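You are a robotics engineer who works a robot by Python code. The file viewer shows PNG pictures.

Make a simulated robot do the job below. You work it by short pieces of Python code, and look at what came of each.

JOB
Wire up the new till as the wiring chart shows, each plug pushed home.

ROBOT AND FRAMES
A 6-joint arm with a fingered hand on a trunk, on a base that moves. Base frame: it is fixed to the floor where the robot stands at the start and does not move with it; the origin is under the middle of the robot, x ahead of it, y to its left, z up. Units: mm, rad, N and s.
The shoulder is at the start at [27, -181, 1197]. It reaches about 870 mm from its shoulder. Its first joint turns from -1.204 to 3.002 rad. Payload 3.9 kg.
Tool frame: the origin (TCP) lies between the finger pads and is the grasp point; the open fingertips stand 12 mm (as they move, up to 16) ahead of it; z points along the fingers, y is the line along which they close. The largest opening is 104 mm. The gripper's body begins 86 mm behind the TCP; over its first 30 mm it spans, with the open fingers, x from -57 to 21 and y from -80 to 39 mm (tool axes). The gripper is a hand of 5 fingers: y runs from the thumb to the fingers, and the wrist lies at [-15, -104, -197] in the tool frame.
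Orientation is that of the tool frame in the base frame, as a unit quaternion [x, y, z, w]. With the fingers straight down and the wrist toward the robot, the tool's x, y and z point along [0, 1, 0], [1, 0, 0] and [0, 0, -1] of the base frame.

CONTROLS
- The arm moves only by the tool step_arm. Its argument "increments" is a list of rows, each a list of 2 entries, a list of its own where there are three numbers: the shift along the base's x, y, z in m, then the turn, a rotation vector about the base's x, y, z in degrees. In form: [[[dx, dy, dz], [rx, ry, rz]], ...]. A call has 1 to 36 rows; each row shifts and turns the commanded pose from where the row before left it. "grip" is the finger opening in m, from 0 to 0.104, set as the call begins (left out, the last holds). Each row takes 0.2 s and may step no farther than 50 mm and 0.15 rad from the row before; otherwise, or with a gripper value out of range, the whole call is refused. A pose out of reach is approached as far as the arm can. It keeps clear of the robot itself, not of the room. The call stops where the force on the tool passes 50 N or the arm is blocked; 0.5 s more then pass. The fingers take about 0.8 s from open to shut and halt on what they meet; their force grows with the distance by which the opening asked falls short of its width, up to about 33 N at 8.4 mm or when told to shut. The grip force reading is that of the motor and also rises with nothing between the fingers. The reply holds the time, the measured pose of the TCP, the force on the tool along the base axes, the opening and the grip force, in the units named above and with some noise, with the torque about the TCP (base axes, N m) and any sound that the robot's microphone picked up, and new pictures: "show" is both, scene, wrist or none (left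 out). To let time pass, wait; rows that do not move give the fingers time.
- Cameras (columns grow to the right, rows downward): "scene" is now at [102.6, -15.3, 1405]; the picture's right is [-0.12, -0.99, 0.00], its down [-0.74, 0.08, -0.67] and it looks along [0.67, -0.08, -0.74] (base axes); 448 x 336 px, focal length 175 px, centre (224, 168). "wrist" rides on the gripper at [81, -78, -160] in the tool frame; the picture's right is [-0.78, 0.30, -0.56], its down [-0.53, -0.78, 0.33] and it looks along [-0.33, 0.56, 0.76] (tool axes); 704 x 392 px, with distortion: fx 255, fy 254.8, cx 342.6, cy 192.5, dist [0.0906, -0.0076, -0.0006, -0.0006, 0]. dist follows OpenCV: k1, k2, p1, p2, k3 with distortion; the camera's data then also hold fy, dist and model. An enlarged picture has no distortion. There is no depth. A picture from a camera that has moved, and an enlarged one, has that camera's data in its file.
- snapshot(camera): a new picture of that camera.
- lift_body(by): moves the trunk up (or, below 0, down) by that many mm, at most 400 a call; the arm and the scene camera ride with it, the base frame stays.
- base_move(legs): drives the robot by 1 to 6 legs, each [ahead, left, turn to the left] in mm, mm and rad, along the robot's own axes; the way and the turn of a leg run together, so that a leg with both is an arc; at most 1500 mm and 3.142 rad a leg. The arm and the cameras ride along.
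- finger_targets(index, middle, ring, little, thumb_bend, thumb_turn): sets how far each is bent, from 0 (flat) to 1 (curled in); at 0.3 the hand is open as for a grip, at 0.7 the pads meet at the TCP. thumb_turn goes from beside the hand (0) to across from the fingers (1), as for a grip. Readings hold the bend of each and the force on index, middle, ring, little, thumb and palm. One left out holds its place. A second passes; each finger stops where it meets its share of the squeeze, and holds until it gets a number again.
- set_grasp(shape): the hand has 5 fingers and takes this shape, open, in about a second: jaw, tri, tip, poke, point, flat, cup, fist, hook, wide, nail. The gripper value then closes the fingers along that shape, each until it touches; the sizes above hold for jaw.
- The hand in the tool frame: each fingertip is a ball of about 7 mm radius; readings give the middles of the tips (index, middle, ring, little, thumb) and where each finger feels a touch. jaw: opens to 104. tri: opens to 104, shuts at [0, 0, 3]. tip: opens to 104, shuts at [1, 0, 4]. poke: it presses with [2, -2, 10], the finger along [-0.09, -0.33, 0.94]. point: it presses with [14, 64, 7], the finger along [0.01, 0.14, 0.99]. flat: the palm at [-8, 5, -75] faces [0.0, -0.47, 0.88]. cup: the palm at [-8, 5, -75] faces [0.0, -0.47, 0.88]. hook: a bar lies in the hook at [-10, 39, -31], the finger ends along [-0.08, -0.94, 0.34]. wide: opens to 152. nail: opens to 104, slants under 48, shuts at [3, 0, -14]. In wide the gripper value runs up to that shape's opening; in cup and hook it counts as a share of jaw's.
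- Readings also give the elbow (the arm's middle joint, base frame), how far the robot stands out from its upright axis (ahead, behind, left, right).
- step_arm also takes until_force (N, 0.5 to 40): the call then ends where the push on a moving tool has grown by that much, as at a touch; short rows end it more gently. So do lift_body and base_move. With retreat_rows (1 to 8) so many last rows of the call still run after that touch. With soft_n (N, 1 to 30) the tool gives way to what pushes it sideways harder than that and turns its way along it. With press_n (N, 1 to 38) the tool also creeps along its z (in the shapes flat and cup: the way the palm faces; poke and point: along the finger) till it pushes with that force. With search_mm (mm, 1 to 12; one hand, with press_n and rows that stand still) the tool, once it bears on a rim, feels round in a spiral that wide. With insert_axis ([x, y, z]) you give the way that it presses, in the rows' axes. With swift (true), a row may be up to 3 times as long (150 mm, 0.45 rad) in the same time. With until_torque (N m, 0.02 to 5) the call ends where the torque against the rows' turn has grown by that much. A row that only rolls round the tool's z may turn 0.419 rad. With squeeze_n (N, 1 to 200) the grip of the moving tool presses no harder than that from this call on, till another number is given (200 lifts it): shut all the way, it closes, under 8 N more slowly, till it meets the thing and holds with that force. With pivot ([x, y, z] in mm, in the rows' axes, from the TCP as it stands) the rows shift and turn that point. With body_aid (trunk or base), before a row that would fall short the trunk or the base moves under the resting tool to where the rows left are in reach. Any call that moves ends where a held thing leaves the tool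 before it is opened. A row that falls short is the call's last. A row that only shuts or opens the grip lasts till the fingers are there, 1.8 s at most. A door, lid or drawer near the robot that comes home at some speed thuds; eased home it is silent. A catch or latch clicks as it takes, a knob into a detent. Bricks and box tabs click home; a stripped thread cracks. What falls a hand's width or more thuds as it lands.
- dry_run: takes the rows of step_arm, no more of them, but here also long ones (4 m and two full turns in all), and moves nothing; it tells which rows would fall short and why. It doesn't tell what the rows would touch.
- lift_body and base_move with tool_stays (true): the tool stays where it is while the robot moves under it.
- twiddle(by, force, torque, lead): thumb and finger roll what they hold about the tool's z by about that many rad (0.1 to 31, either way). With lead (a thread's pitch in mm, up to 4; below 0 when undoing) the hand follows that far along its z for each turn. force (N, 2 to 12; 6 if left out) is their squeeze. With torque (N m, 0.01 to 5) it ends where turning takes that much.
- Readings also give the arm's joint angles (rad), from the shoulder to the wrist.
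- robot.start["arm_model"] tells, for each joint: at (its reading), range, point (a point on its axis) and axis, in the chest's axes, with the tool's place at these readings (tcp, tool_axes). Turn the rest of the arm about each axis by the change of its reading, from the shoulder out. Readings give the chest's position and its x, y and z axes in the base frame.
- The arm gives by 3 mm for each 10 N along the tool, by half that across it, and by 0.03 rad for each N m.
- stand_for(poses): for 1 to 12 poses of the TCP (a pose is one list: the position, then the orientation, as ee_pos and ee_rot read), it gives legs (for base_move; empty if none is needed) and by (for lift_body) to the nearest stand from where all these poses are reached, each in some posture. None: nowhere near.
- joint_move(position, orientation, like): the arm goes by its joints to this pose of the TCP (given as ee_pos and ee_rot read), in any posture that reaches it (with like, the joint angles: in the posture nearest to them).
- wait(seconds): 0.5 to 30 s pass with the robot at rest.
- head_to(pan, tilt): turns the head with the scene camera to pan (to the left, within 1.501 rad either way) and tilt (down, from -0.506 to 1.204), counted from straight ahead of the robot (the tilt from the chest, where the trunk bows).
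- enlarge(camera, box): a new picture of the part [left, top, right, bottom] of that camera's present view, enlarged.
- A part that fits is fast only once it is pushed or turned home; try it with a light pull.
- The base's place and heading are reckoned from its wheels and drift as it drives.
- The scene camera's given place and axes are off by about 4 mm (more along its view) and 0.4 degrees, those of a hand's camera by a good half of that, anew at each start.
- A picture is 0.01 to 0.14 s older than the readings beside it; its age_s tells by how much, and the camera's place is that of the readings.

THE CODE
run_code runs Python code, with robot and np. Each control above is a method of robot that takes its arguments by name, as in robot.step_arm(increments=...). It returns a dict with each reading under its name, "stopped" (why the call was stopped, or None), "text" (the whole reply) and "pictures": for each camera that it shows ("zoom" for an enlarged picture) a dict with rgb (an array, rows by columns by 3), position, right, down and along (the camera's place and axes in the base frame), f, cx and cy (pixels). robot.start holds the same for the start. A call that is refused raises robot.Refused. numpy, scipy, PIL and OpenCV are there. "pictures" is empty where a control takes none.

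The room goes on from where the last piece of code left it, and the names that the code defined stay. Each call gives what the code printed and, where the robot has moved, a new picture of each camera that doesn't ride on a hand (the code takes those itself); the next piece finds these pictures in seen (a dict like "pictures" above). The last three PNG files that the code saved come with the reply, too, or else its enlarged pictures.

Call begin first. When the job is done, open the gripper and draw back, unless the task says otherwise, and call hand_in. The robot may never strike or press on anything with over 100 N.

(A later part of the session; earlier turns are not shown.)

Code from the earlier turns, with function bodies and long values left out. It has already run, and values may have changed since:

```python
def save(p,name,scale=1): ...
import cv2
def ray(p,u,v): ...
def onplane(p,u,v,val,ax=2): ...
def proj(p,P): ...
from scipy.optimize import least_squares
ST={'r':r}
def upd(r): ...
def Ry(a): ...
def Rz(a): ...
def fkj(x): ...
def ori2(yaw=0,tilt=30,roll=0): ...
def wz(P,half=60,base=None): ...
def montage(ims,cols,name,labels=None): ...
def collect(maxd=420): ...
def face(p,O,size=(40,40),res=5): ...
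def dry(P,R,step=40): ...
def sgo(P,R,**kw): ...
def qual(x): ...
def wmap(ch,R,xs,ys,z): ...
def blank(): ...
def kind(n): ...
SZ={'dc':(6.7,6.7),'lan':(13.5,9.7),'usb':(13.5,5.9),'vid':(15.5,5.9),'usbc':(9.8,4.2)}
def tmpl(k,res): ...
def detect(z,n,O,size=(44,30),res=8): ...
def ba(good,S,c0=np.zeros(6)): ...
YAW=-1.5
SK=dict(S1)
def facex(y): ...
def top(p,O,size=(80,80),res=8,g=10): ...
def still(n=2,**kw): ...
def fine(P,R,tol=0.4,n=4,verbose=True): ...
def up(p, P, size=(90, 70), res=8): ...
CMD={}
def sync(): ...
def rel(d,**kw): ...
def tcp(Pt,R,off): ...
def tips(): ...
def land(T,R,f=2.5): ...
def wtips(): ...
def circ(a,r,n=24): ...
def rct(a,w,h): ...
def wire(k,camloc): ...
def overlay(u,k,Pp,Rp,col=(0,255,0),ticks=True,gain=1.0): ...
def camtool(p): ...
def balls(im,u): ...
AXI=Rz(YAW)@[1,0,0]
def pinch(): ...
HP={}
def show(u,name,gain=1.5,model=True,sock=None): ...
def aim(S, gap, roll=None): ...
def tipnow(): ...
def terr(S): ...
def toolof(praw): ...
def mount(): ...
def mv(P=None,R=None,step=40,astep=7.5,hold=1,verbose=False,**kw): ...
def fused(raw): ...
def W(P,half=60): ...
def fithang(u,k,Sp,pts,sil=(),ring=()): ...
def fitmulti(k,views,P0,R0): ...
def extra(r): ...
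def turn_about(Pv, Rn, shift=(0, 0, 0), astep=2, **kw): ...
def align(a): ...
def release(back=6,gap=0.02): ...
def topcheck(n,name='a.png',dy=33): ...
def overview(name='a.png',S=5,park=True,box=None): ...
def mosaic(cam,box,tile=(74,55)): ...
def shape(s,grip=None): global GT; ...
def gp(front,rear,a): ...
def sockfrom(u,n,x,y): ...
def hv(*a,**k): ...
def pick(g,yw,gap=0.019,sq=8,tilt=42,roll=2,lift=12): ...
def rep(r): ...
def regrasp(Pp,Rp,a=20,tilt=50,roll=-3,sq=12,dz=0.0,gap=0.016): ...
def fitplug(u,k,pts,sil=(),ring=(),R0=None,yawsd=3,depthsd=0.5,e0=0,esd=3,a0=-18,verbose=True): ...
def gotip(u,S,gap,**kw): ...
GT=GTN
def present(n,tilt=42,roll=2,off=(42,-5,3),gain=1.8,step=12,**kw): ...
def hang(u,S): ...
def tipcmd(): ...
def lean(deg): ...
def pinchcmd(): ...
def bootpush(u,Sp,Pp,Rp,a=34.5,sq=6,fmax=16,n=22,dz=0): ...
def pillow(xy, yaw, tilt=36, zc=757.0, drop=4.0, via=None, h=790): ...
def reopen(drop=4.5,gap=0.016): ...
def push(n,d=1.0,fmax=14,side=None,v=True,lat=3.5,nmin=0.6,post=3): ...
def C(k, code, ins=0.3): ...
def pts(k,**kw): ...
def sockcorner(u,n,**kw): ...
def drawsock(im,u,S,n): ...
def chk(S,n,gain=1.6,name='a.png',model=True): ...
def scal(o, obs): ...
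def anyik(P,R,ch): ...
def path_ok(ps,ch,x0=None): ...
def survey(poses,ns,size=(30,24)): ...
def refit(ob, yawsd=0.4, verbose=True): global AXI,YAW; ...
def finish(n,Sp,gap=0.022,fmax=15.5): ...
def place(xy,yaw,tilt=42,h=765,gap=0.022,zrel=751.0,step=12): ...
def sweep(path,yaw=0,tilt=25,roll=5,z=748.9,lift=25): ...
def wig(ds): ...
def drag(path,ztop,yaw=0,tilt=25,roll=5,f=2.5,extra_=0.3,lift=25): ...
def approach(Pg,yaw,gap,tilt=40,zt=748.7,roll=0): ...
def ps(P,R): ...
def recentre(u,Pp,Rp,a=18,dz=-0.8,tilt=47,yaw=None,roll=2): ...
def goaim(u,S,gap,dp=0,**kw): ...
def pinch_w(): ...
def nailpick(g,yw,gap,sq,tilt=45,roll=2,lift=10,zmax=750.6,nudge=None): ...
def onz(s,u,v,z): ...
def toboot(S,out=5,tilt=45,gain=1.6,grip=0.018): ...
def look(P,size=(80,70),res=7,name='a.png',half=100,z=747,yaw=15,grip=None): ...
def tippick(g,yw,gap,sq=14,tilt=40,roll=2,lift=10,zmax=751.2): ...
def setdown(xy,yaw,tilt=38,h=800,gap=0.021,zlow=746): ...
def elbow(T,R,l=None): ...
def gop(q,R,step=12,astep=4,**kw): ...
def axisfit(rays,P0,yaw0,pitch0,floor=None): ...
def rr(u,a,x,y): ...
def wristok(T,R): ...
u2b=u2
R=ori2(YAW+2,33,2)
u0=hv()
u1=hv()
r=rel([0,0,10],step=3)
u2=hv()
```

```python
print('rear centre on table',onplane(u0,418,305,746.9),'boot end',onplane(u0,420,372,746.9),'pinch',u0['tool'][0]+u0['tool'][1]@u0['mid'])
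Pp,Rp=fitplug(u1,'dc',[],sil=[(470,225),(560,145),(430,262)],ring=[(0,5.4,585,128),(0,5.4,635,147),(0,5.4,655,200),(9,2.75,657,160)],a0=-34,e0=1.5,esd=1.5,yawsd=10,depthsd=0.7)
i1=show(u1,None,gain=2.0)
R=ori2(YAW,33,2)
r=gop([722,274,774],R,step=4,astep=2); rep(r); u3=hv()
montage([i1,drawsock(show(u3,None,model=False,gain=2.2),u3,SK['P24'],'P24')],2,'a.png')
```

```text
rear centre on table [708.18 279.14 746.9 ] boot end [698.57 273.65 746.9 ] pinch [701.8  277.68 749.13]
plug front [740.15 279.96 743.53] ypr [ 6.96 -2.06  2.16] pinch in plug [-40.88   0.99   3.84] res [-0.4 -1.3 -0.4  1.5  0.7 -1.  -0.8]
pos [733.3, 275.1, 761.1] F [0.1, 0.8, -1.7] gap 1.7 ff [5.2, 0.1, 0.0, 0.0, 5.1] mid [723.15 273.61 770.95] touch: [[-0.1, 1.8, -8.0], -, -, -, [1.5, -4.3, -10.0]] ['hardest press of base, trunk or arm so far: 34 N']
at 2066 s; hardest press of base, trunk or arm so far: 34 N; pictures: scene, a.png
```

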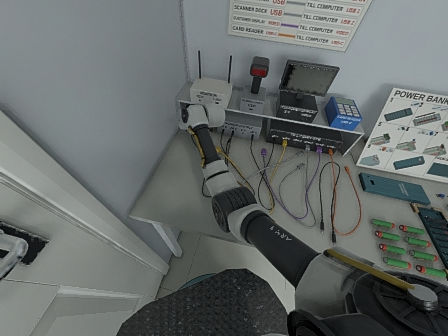

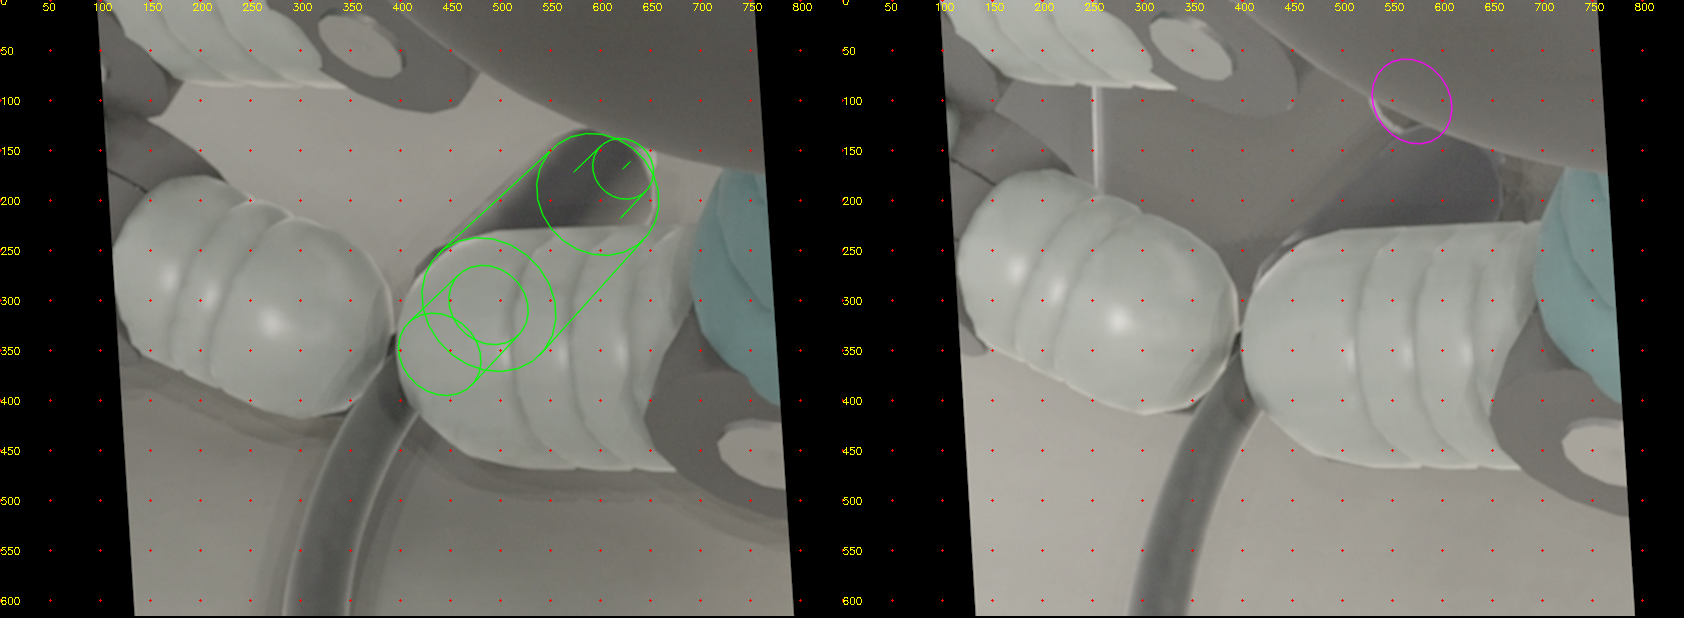

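```python
def fitdc(u,P0,yaw0,pts=(),sil=(),ring=(),z=None,pitchsd=3,pin=None,verbose=True):
    P,R=u['tool']; sc=u['f']/np.linalg.norm(P0-u['position']); G=P+R@u['mid']
    def get(v): return v[:3],Rz(v[3])@Ry(-v[4])
    def f(v):
        Pp,Rp=get(v); e=[]
        for a,x,y,sd in pts: e+=list((proj(u,Pp+Rp[:,0]*a)[0]-[x,y])/sc/sd)
        for x,y in sil:
            o,dd=ray(u,x,y); n=np.cross(dd,Rp[:,0]); n/=np.linalg.norm(n); e.append((abs((o-Pp)@n)-5.4)/0.3)
        for a,r_,x,y in ring:
            o,dd=ray(u,x,y); X=o+dd*((Pp+Rp[:,0]*a-o)@Rp[:,0])/(dd@Rp[:,0]); e.append((np.linalg.norm(X-Pp-Rp[:,0]*a)-r_)/0.3)
        if z is not None: e.append(((Pp-Rp[:,0]*13)[2]-z)/0.3)
        if pin is not None: e.append(((Rp.T@(G-Pp))[0]+pin)/0.7)
        e.append(v[4]/pitchsd)
        return np.array(e)
    s=least_squares(f,np.r_[P0,yaw0,0]); Pp,Rp=get(s.x)
    if verbose: print('front',s.x.round(1),'pinch in plug',(Rp.T@(G-Pp)).round(1),'res',s.fun.round(1))
    HP.update(k='dc',P=R.T@(Pp-P),R=R.T@Rp); return Pp,Rp
Pp,Rp=fitdc(u1,np.array([733,277,747.]),0,pts=[(-36,408,372,0.8)],sil=[(470,225),(560,145),(430,262)],ring=[(0,5.4,585,128),(0,5.4,635,147),(0,5.4,655,200),(9,2.75,657,160)],z=746.9)
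montage([show(u1,None,gain=2.0),drawsock(show(u3,None,gain=2.2),u3,SK['P24'],'P24')],2,'a.png')
P,R=u3['tool']; print('now',P+R@HP['P'],(R@HP['R'])[:,0])
```

```text
front [732.6 276.7 746.8   6.3  -0.4] pinch in plug [-32.9   2.7   1.9] res [ 1.4  0.4 -0.6 -1.9 -0.4  1.1  1.  -0.9 -1.2 -0.1 -0.1]
now [754.9  273.23 770.44] [ 1.    0.08 -0.01]
at 2066 s; hardest press of base, trunk or arm so far: 34 N; pictures: a.png
```

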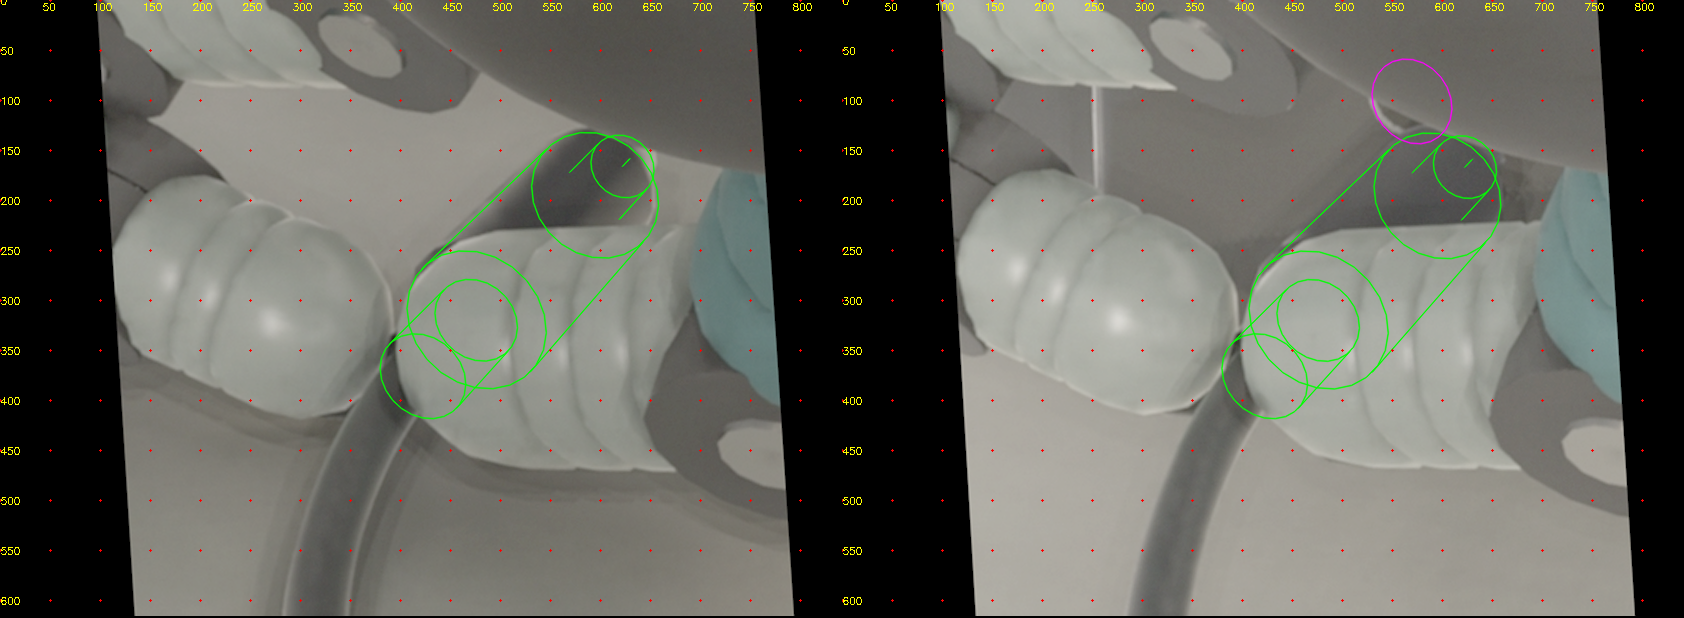

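```python
P,R=u3['tool']; Pp=P+R@HP['P']; Rp=R@HP['R']; tip=Pp+Rp[:,0]*9+[0,-0.3,0.5]
Rp2=Rz(-3)@Rp; HP['P']=R.T@(tip-Rp2[:,0]*9-P); HP['R']=R.T@Rp2
Sp=np.array([773.1,284.1,771.0])
r=goaim(u3,Sp,3.0); rep(r); u4=chk(Sp,'P24',gain=2.2)
P,R=u4['tool']; print(P+R@HP['P']+R@HP['R'][:,0]*9, R@HP['R'][:,0])
```

```text
pos [739.0, 288.2, 761.8] F [-0.7, -1.0, 0.4] gap 1.7 ff [5.0, 0.1, 0.0, 0.0, 5.4] mid [728.09 287.38 771.15] touch: [[0.5, 2.1, -7.9], -, -, -, [-0.2, -3.8, -8.6]] ['hardest press of base, trunk or arm so far: 34 N']
[769.91 284.51 771.33] [ 1.   -0.03  0.  ]
at 2068 s; hardest press of base, trunk or arm so far: 34 N; pictures: scene, a.png
```

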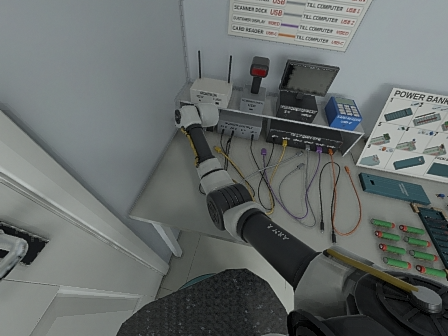

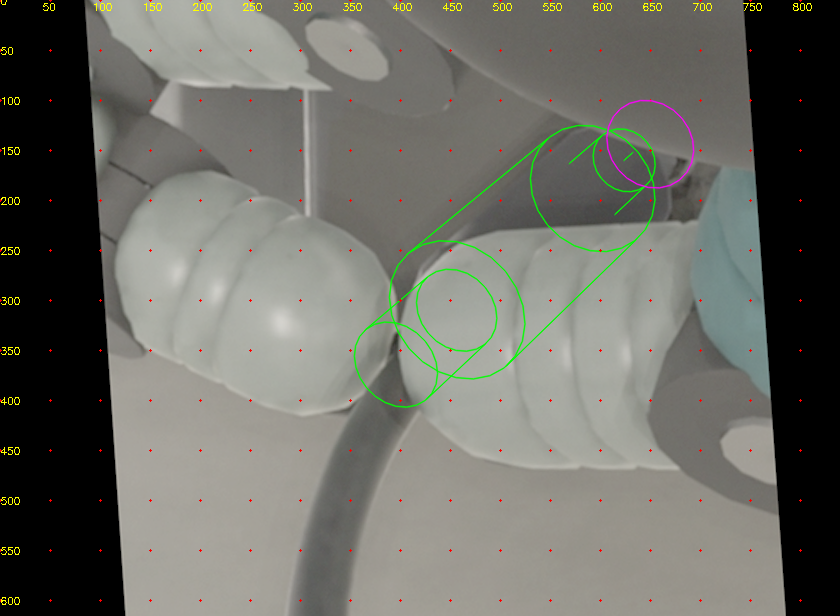

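```python
rel([0,0.4,-0.2],step=1); push(8,d=1.0,fmax=3.5,lat=2.5); rep(ST['r']); u5=chk(Sp,'P24',gain=2.2,model=False)
P,R=u5['tool']; print(P+R@HP['P']+R@HP['R'][:,0]*9, R@HP['R'][:,0])
```

```text
1: x740 F(-1.0 -0.3 -0.3) N5/5 ['hardest press of base, trunk or arm so far: 34 N'] | 2: x742 F(-2.1 -0.3 -0.3) N8/9 ['hardest press of base, trunk or arm so far: 34 N'] | 3: x742 F(-2.8 0.1 -0.3) N11/10 ['hardest press of base, trunk or arm so far: 34 N'] | 4: x744 F(-3.1 -1.1 -0.3) N10/11 ['hardest press of base, trunk or arm so far: 34 N'] | 5: x744 F(-3.9 -1.4 -0.1) N10/12 ['hardest press of base, trunk or arm so far: 34 N']
pos [744.0, 289.4, 761.0] F [-3.88, -1.36, -0.11] gap 0.0 ff [10.4, 0.0, 0.0, 0.1, 12.1] mid [731.5  287.69 769.06] touch: [[5.0, 0.6, -8.4], -, -, -, [0.6, -4.9, -7.3]] ['hardest press of base, trunk or arm so far: 34 N']
[774.97 285.56 769.8 ] [ 1.   -0.03 -0.  ]
at 2074 s; hardest press of base, trunk or arm so far: 34 N; pictures: scene, a.png
```

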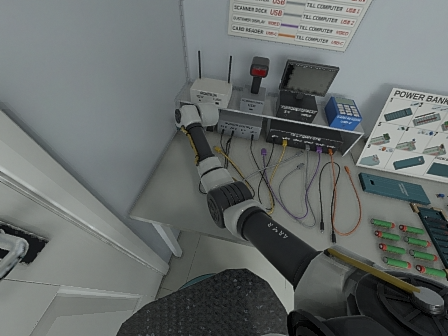

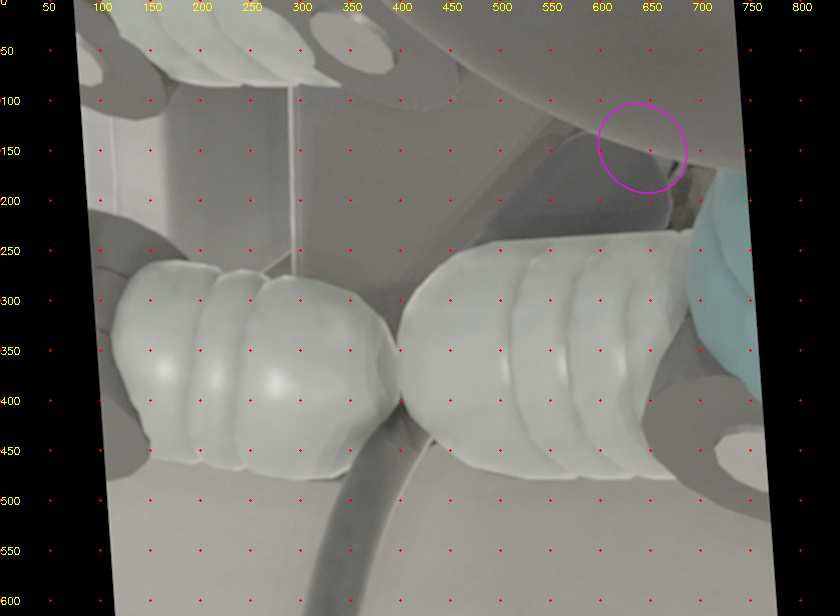

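```python
def crop(u,c=(640,170),h=(110,80),z=3,lo=10,hi=110,S=None,n='P24'):
    im=np.clip((u['rgb'].astype(float)-lo)/(hi-lo),0,1)**0.8*255; im=np.ascontiguousarray(im.astype(np.uint8))
    im=cv2.resize(im,None,fx=z,fy=z,interpolation=cv2.INTER_CUBIC)
    if S is not None:
        w,hh=SZ[kind(n)]; l=circ(0,(w+1.4)/2) if kind(n)=='dc' else rct(0,w+1.4,hh+1.4)
        cv2.polylines(im,[np.round(((proj(u,S+l@Rz(YAW).T)+0.5)*z-0.5)*16).astype(np.int32)],False,(255,0,255),1,cv2.LINE_AA,4)
    x0,y0=max(c[0]-h[0],0),max(c[1]-h[1],0); im=np.ascontiguousarray(im[y0*z:(c[1]+h[1])*z,x0*z:(c[0]+h[0])*z])
    for x in range((x0//20+1)*20,c[0]+h[0],20):
        cv2.putText(im,str(x),((x-x0)*z-10,10),0,0.35,(255,255,0),1)
        for y in range((y0//20+1)*20,c[1]+h[1],20):
            cv2.circle(im,((x-x0)*z,(y-y0)*z),1,(255,0,0),-1); cv2.putText(im,str(y),(0,(y-y0)*z+4),0,0.35,(255,255,0),1)
    return im
r=rel(-AXI*3,step=1); r=still(3); rep(r); u6=hv()
r=rel(-AXI*4,step=1); r=still(3); rep(r); u7=hv()
montage([crop(x,S=Sp) for x in (u4,u5,u6,u7)],2,'a.png')
save(dict(rgb=show(u7,None,gain=2.2)),'b.png')
```

```text
pos [742.3, 288.5, 761.0] F [-1.68, -0.05, -0.29] gap 0.0 ff [5.6, 0.0, 0.0, 0.0, 5.6] mid [731.36 287.24 770.51] touch: [[2.5, 1.0, -7.8], -, -, -, [1.1, -4.9, -7.4]] ['hardest press of base, trunk or arm so far: 34 N']
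pos [739.2, 288.4, 762.4] F [0.23, -0.15, -0.16] gap 0.0 ff [5.4, 0.0, 0.1, 0.0, 5.5] mid [728.78 287.46 772.07] touch: [[3.7, 0.6, -7.5], -, -, -, [3.3, -4.3, -6.1]] ['hardest press of base, trunk or arm so far: 34 N']
at 2079 s; hardest press of base, trunk or arm so far: 34 N; pictures: scene, a.png, b.png
```

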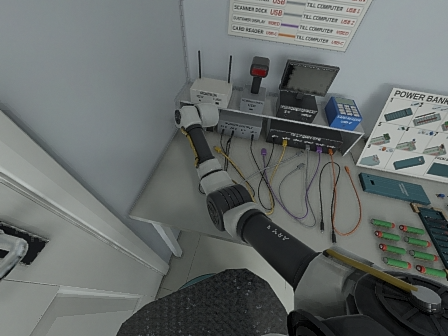

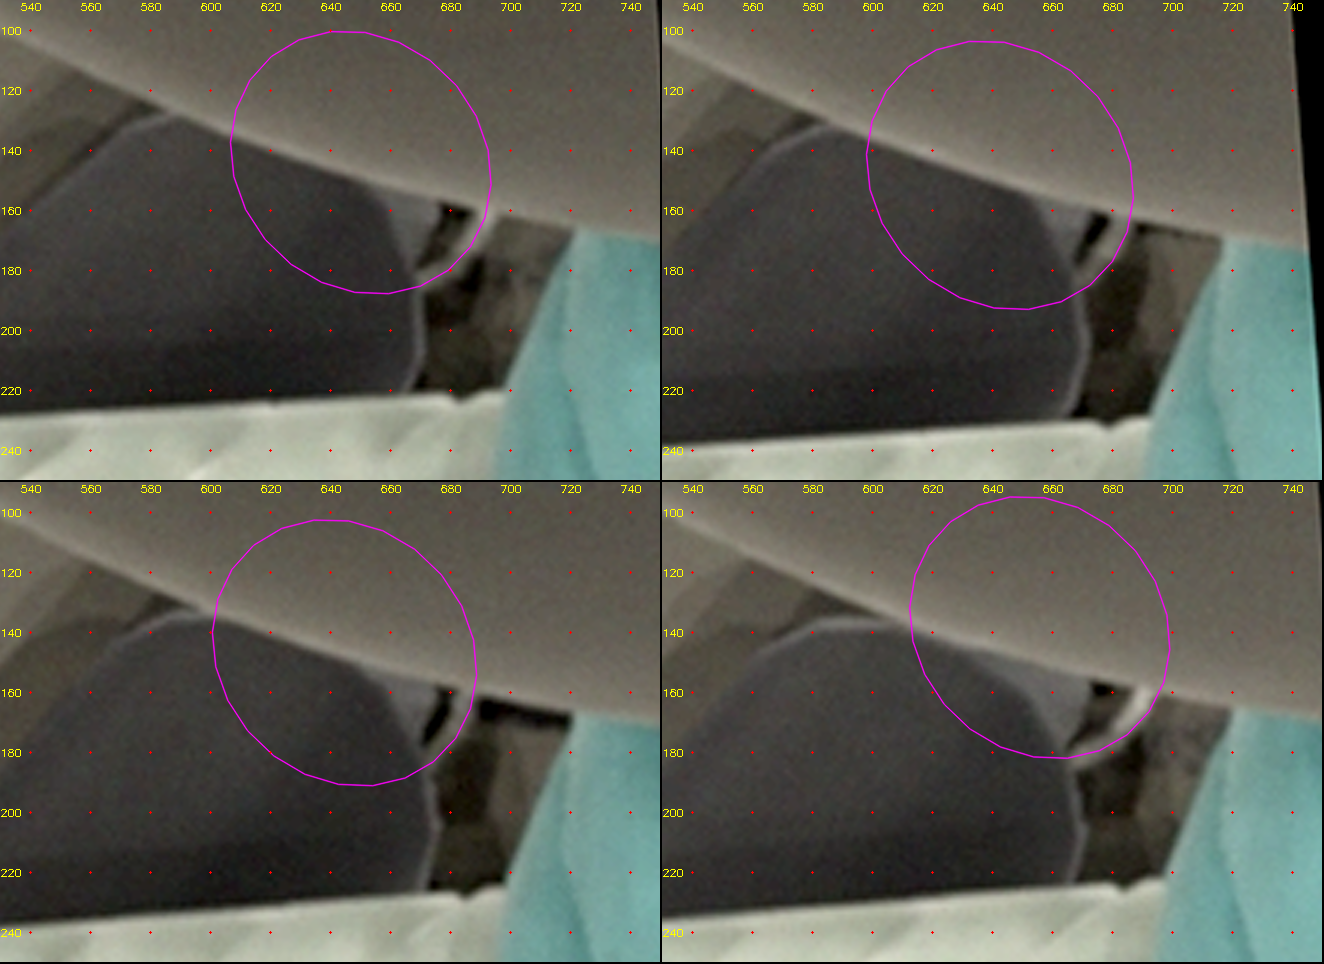

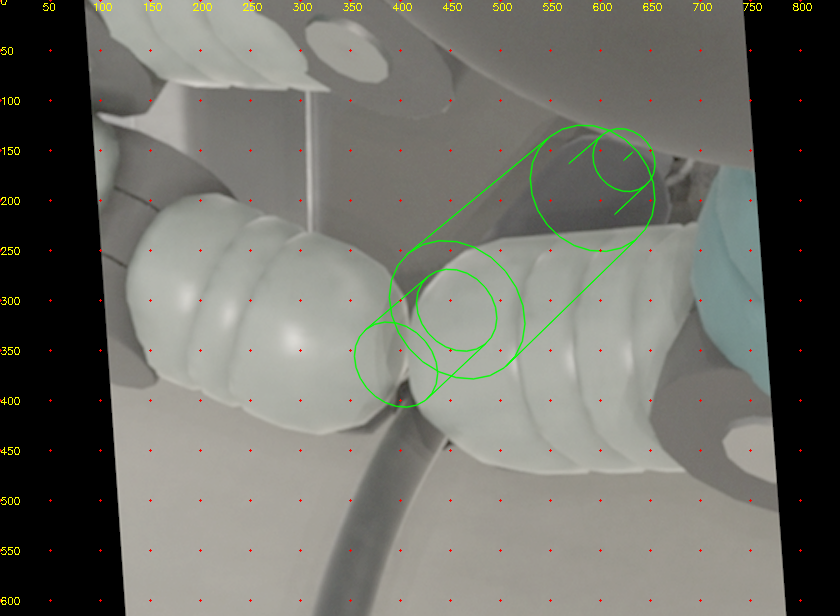

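```python
_extra=extra
def extra(r): return [e for e in _extra(r) if 'hardest' not in e]
P,R=u7['tool']; tipw=onplane(u7,639,152,770.0,0); print(tipw)
dR=Rz(YAW)@Ry(3)@Rz(-YAW)
mv(tipw+dR@(CMD['P']-tipw)+[0,-0.2,0],dR@CMD['R'],step=1,astep=1); r=still(3); rep(r); ua=hv()
push(4,d=1.0,fmax=1.8,lat=2.5); ub=hv()
montage([crop(x,S=Sp) for x in (ua,ub)],2,'a.png')
```

```text
[770.   284.45 770.8 ]
pos [738.6, 289.3, 764.0] F [0.25, 0.22, 0.21] gap 0.0 ff [5.4, 0.0, 0.1, 0.0, 5.4] mid [728.67 288.43 774.18] touch: [[3.2, 1.1, -6.7], -, -, -, [2.9, -4.8, -7.5]] 
1: x738 F(0.2 -0.0 -0.1) N5/6 | 2: x739 F(-0.3 -0.1 -0.2) N5/5 | 3: x740 F(-1.4 -0.4 -0.1) N5/6 | 4: x742 F(-1.8 -0.2 -0.5) N5/5
at 2086 s; hardest press of base, trunk or arm so far: 34 N; pictures: scene, a.png
```

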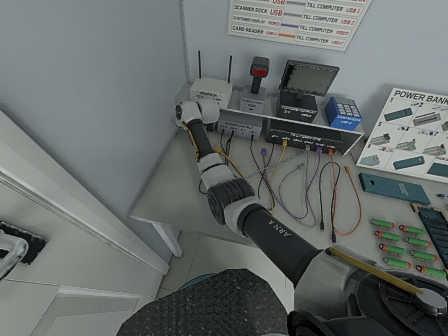

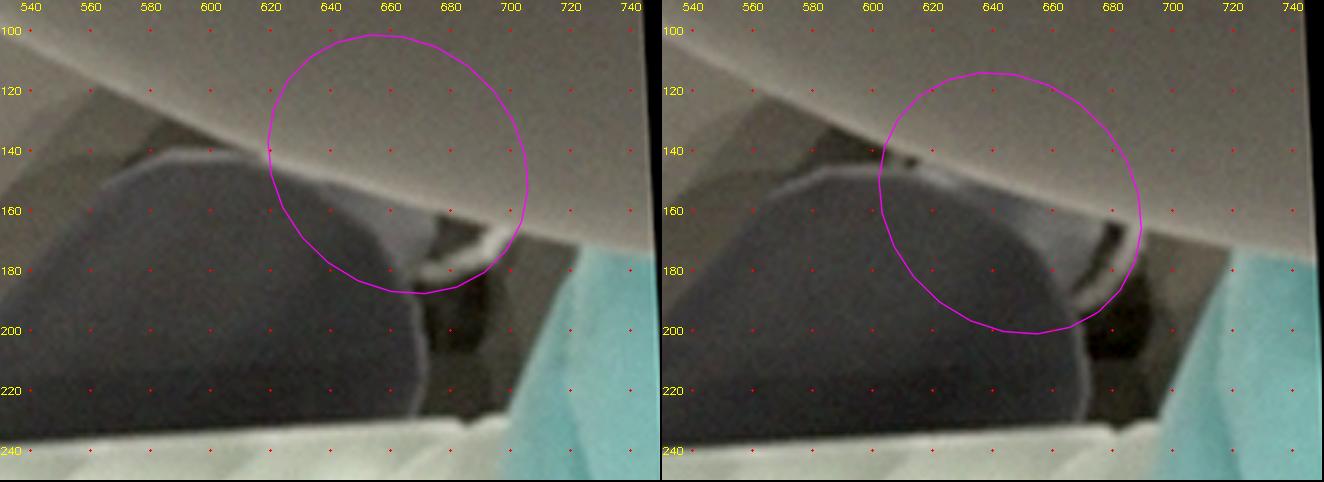

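```python
push(4,d=1.0,fmax=4.5,lat=2.5,side=[0,0,0.3]); rep(ST['r']); uc=hv()
montage([crop(x,S=Sp) for x in (ub,uc)],2,'a.png'); save(dict(rgb=show(uc,None,gain=2.2,model=False)),'b.png')
```

```text
1: x742 F(-1.5 -0.4 -0.2) N5/5 | 2: x744 F(-0.3 -0.2 -0.3) N0/0 ['stopped in row 3: the held thing left the tool; the commanded pose is now the measured one']
pos [744.2, 288.5, 763.4] F [-0.27, -0.2, -0.3] gap 0.0 ff [0.0, 0.1, 0.0, 0.0, 0.0] mid [732.03 287.11 774.29]  ['stopped in row 3: the held thing left the tool; the commanded pose is now the measured one']
at 2088 s; hardest press of base, trunk or arm so far: 34 N; pictures: scene, a.png, b.png
```

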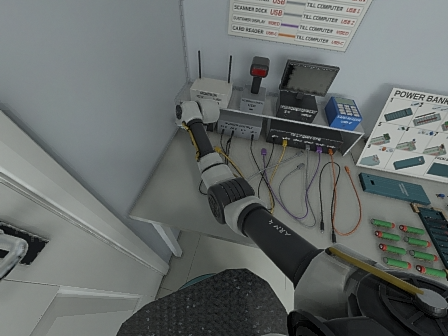

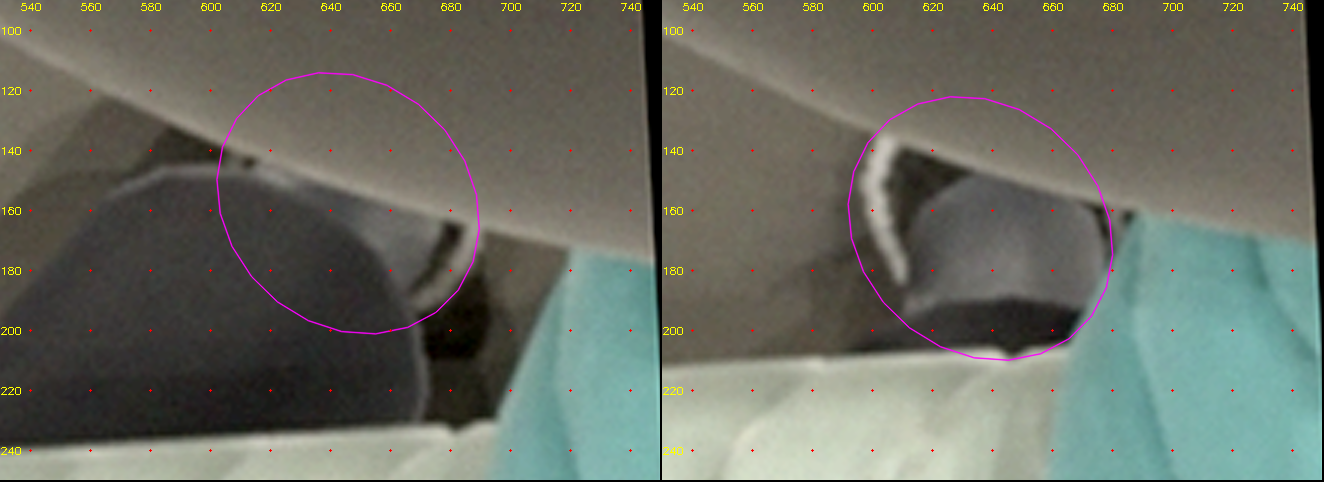

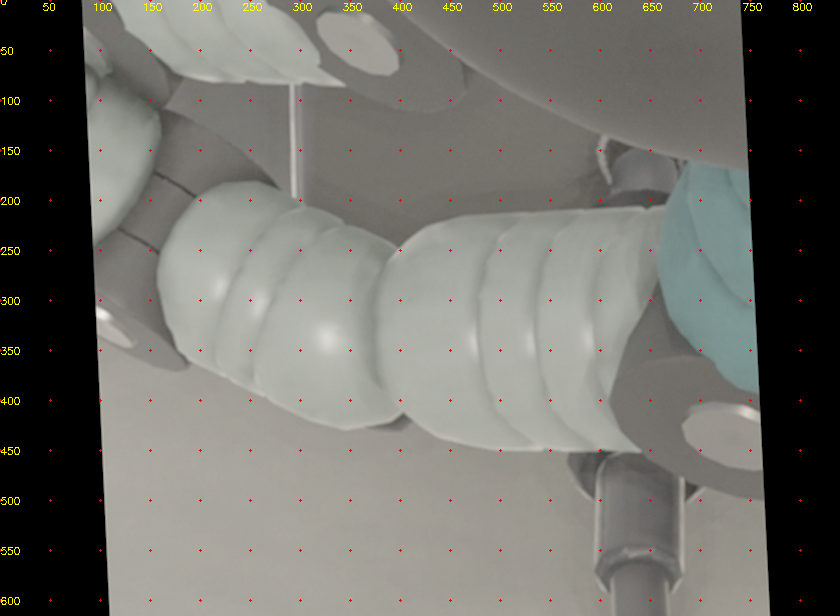

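```python
sync(); rel([-5,0,3],step=2); r=still(6,grip=0.02); 
R=ori2(8,42,3); r=gop([727,274,776],R,step=3,astep=2); rep(r); u=hv(size=(80,60),res=11); im=drawsock(show(u,None,model=False,gain=2.0),u,Sp,'P24'); save(dict(rgb=im),'a.png')
```

```text
pos [739.7, 276.3, 769.6] F [0.5, 0.4, 0.2] gap 19.4 ff [0.0, 0.1, 0.0, 0.1, 0.0] mid [728.21 273.81 778.52]
at 2094 s; hardest press of base, trunk or arm so far: 34 N; pictures: scene, a.png
```

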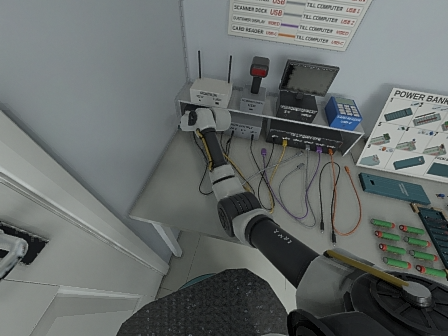

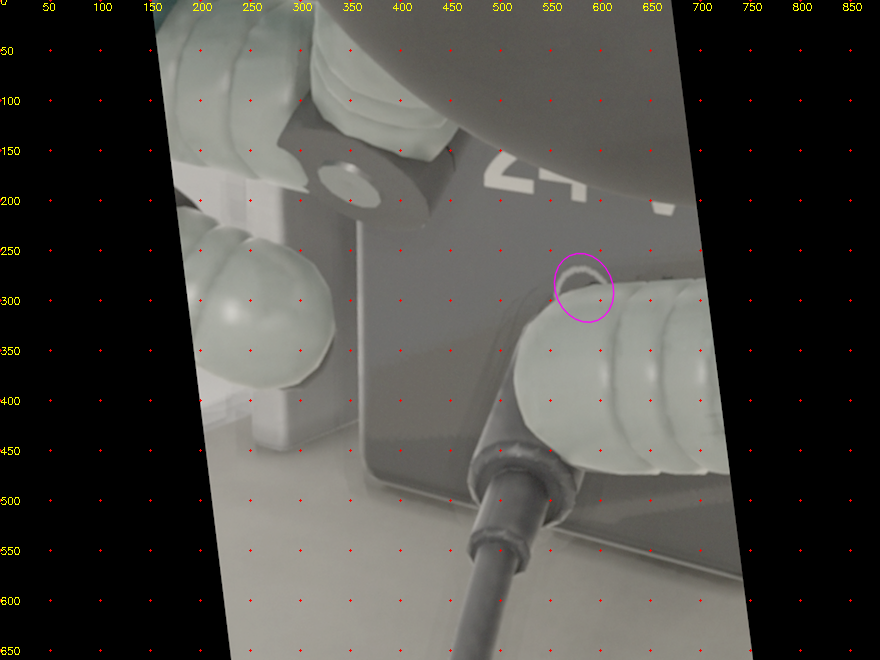

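```python
Sp=np.array([773.1,284.1,770.4])
Pp,Rp=fithang(u,'dc',Sp,[(-36,0,0,499,549),(-26,0,0,524,484)],sil=[(483,425),(512,352)])
for a in (26,33,36): print(a,Pp-Rp[:,0]*a)
Pb=Pp-Rp[:,0]*33.5; P,R=u['tool']; d=Pb+[0,0,0.5]-(P+R@u['mid']); print(d)
Gc=u['cmd'][0]+u['cmd'][1]@GT+d; Rn=ori2(8,47,3)
gop(Gc+[-1,0,12],Rn,step=3,astep=2); r=gop(Gc,Rn,step=2); r=still(3); rep(r); u1=hv(size=(80,60),res=11)
save(dict(rgb=overlay(u1,'dc',Pp,Rp,gain=2.0)),'a.png')
```

```text
front [768.25 282.24 768.17] ypr [19.66 21.12 -4.  ] out by 5.6 res [ 0.   0.5 -0.7 -0.9  0.8 -0.3]
26 [745.41 274.07 758.8 ]
33 [739.26 271.88 756.28]
36 [736.63 270.94 755.2 ]
[ 11.55  -2.37 -21.45]
pos [748.0, 277.8, 753.5] F [-8.86, 3.31, 8.81] gap 21.6 ff [0.1, 0.1, 0.0, 0.0, 12.7] mid [735.9  275.41 761.16] touch: [-, -, -, -, [-2.2, -42.5, -12.8]]
at 2099 s; hardest press of base, trunk or arm so far: 34 N; pictures: scene, a.png
```

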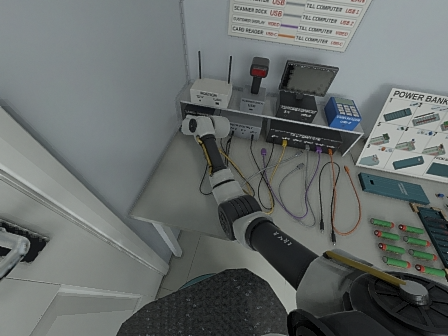

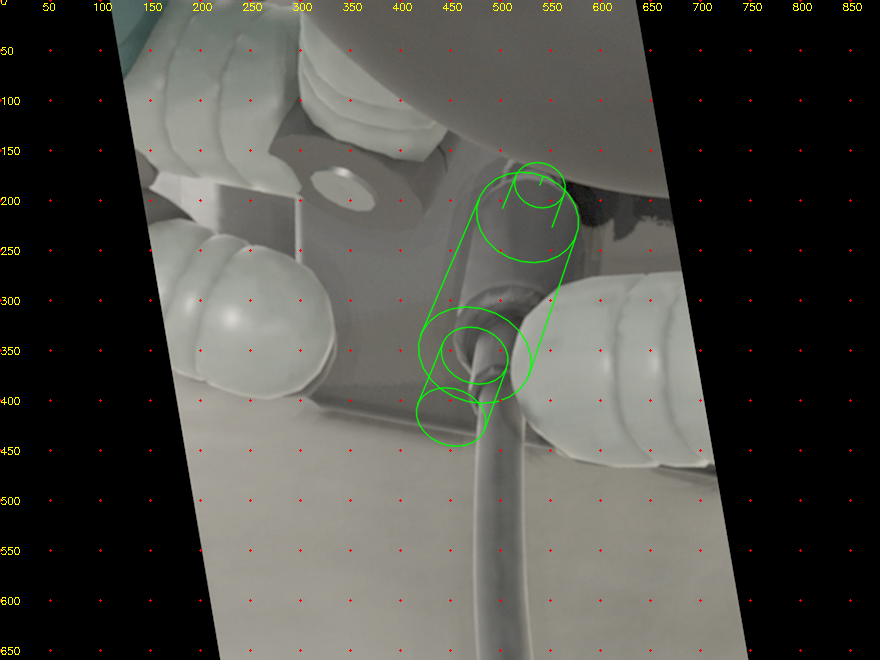

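```python
r=rel([-3,1,7],step=3); r=still(3); rep(r); u2=hv(size=(80,60),res=11)
p=robot.snapshot(camera='wrist')['pictures']['wrist']; save(p,'w.png')
save(dict(rgb=overlay(u2,'dc',Pp,Rp,gain=2.0)),'a.png')
```

```text
pos [746.3, 276.4, 756.8] F [-5.35, 3.7, 3.34] gap 27.1 ff [0.0, 0.0, 0.0, 0.0, 8.1] mid [734.26 271.73 765.33] touch: [-, -, -, -, [-2.0, -47.5, -12.5]]
at 2103 s; hardest press of base, trunk or arm so far: 34 N; pictures: scene, w.png, a.png
```

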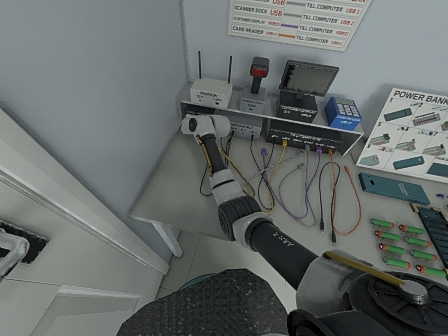

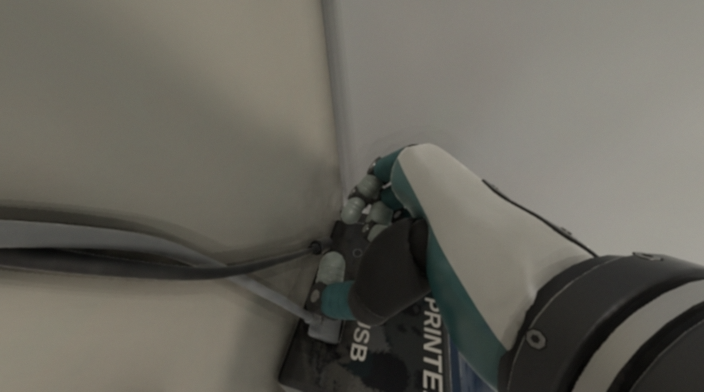

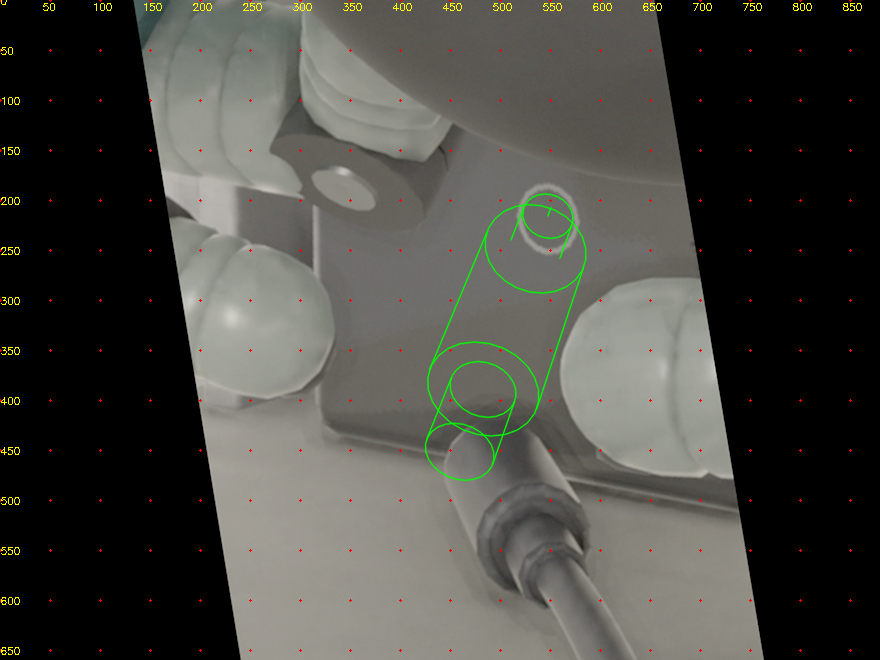

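```python
r=rel([-8,0,6],step=3); r=still(2); rep(r)
r=rel([-20,0,30],step=6); r=still(2); rep(r)
upd(robot.lift_body(by=30)); sync()
u=topcheck('PUSB',None); i1=overlay(u,None,0,0,gain=1.6,ticks=False)
p=look([735,265],size=(120,100),res=6,name='b.png'); save(dict(rgb=i1),'a.png')
```

```text
pos [740.7, 274.3, 762.7] F [0.27, 0.76, 0.88] gap 28.3 ff [0.1, 0.0, 0.0, 0.0, 1.6] mid [729.11 267.75 770.43] touch: [-, -, -, -, [3.4, -55.0, -15.4]] 
pos [720.0, 273.8, 791.2] F [-0.76, -0.09, 0.25] gap 19.7 ff [0.0, 0.0, 0.0, 0.0, 0.0] mid [708.42 271.3  799.11]
at 2116 s; hardest press of base, trunk or arm so far: 34 N; pictures: scene, b.png, a.png
```

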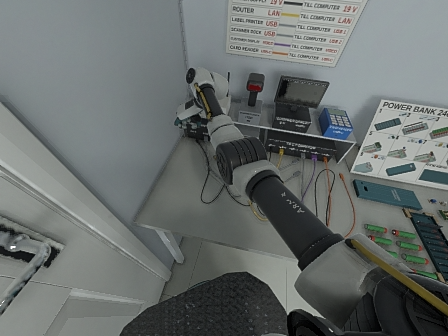

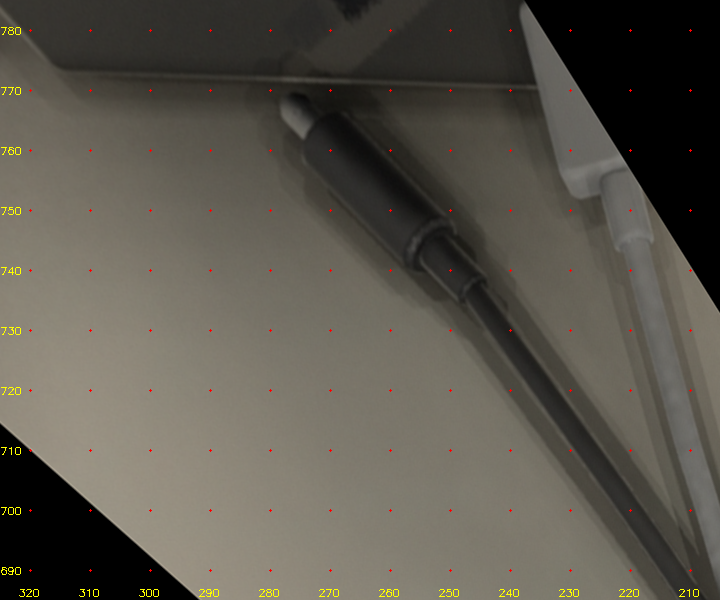

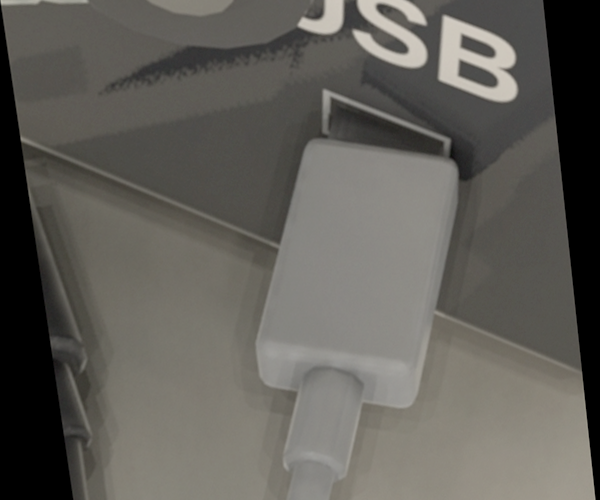

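```python
upd(robot.lift_body(by=-20)); sync()
Sp=SK['PUSB'].copy(); HP['k']='usb'
Rg=ori2(YAW+3,45,8); 
gop(Sp-AXI*60+[0,0,45],Rg,step=20,astep=5,grip=0.018)
r=gop(Sp-AXI*46+[0,-3,6],Rg,step=6); r=still(3); rep(r); u=hv(size=(80,60),res=11); save(dict(rgb=drawsock(show(u,None,model=False,gain=1.6),u,Sp,'PUSB')),'a.png')
```

```text
pos [739.0, 225.0, 767.6] F [-0.07, -0.01, -0.02] gap 18.5 ff [0.0, 0.0, 0.0, 0.0, 0.0] mid [727.05 223.36 775.43]  
at 2122 s; hardest press of base, trunk or arm so far: 34 N; pictures: scene, a.png
```

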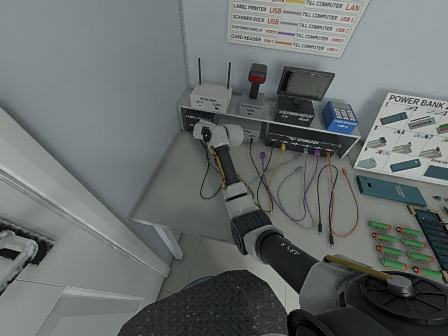

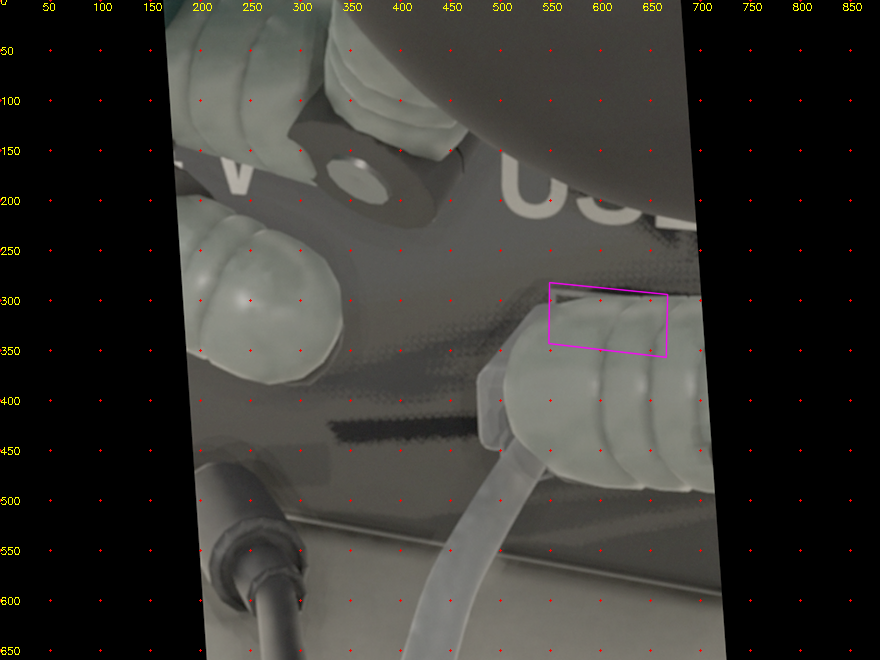

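```python
rel([-2,-2,3],step=2); r=rel([0,-6,0],step=2); r=still(3); rep(r); u=hv(size=(80,60),res=11); save(dict(rgb=drawsock(show(u,None,model=False,gain=1.6),u,Sp,'PUSB')),'a.png')
```

```text
pos [734.5, 215.5, 773.4] F [-0.23, -0.12, -0.1] gap 18.5 ff [0.0, 0.0, 0.0, 0.0, 0.1] mid [722.55 213.86 781.23]
at 2125 s; hardest press of base, trunk or arm so far: 34 N; pictures: scene, a.png
```

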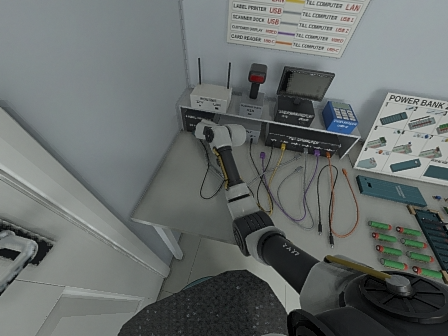

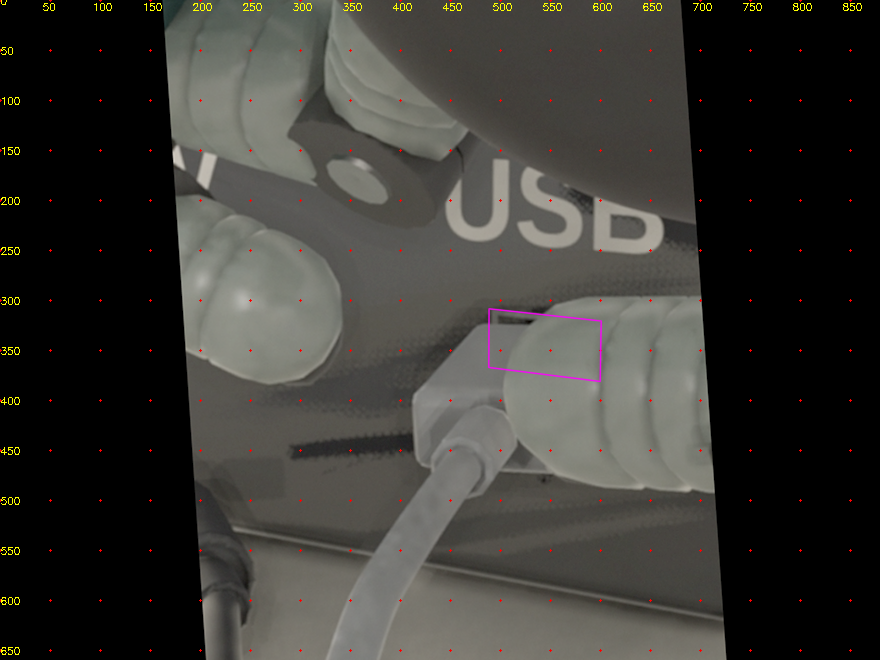

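```python
Pp,Rp=fithang(u,'usb',Sp,pts('usb',boot=(459,467),rtl=(414,396),rbl=(416,467),ftl=(482,324)))
i0=overlay(u,'usb',Pp,Rp,gain=1.6)
Pb=Pp-Rp[:,0]*34.5; P,R=u['tool']; d=Pb+[0,0,0.3]-(P+R@u['mid']); print(Pb,d)
Gc=u['cmd'][0]+u['cmd'][1]@GT+d; Rn=ori2(YAW+2,45,4)
gop(Gc+[-3,0,12],Rn,step=3,astep=2); r=gop(Gc,Rn,step=2,until_force=3); r=still(3); rep(r); u1=hv(size=(80,60),res=11)
montage([i0,overlay(u1,'usb',Pp,Rp,gain=1.6)],2,'a.png')
```

```text
front [769.71 223.97 769.1 ] ypr [12.84  5.61 -1.89] out by 2.0 res [-0.5  0.6 -0.1 -1.3  1.   0.5 -1.2 -0.6]
[736.23 216.35 765.73] [ 13.31   2.11 -14.56]
pos [751.1, 216.4, 757.1] F [0.06, 0.01, -0.05] gap 18.5 ff [0.1, 0.0, 0.0, 0.1, 0.1] mid [739.14 215.65 765.05]
at 2130 s; hardest press of base, trunk or arm so far: 34 N; pictures: scene, a.png
```

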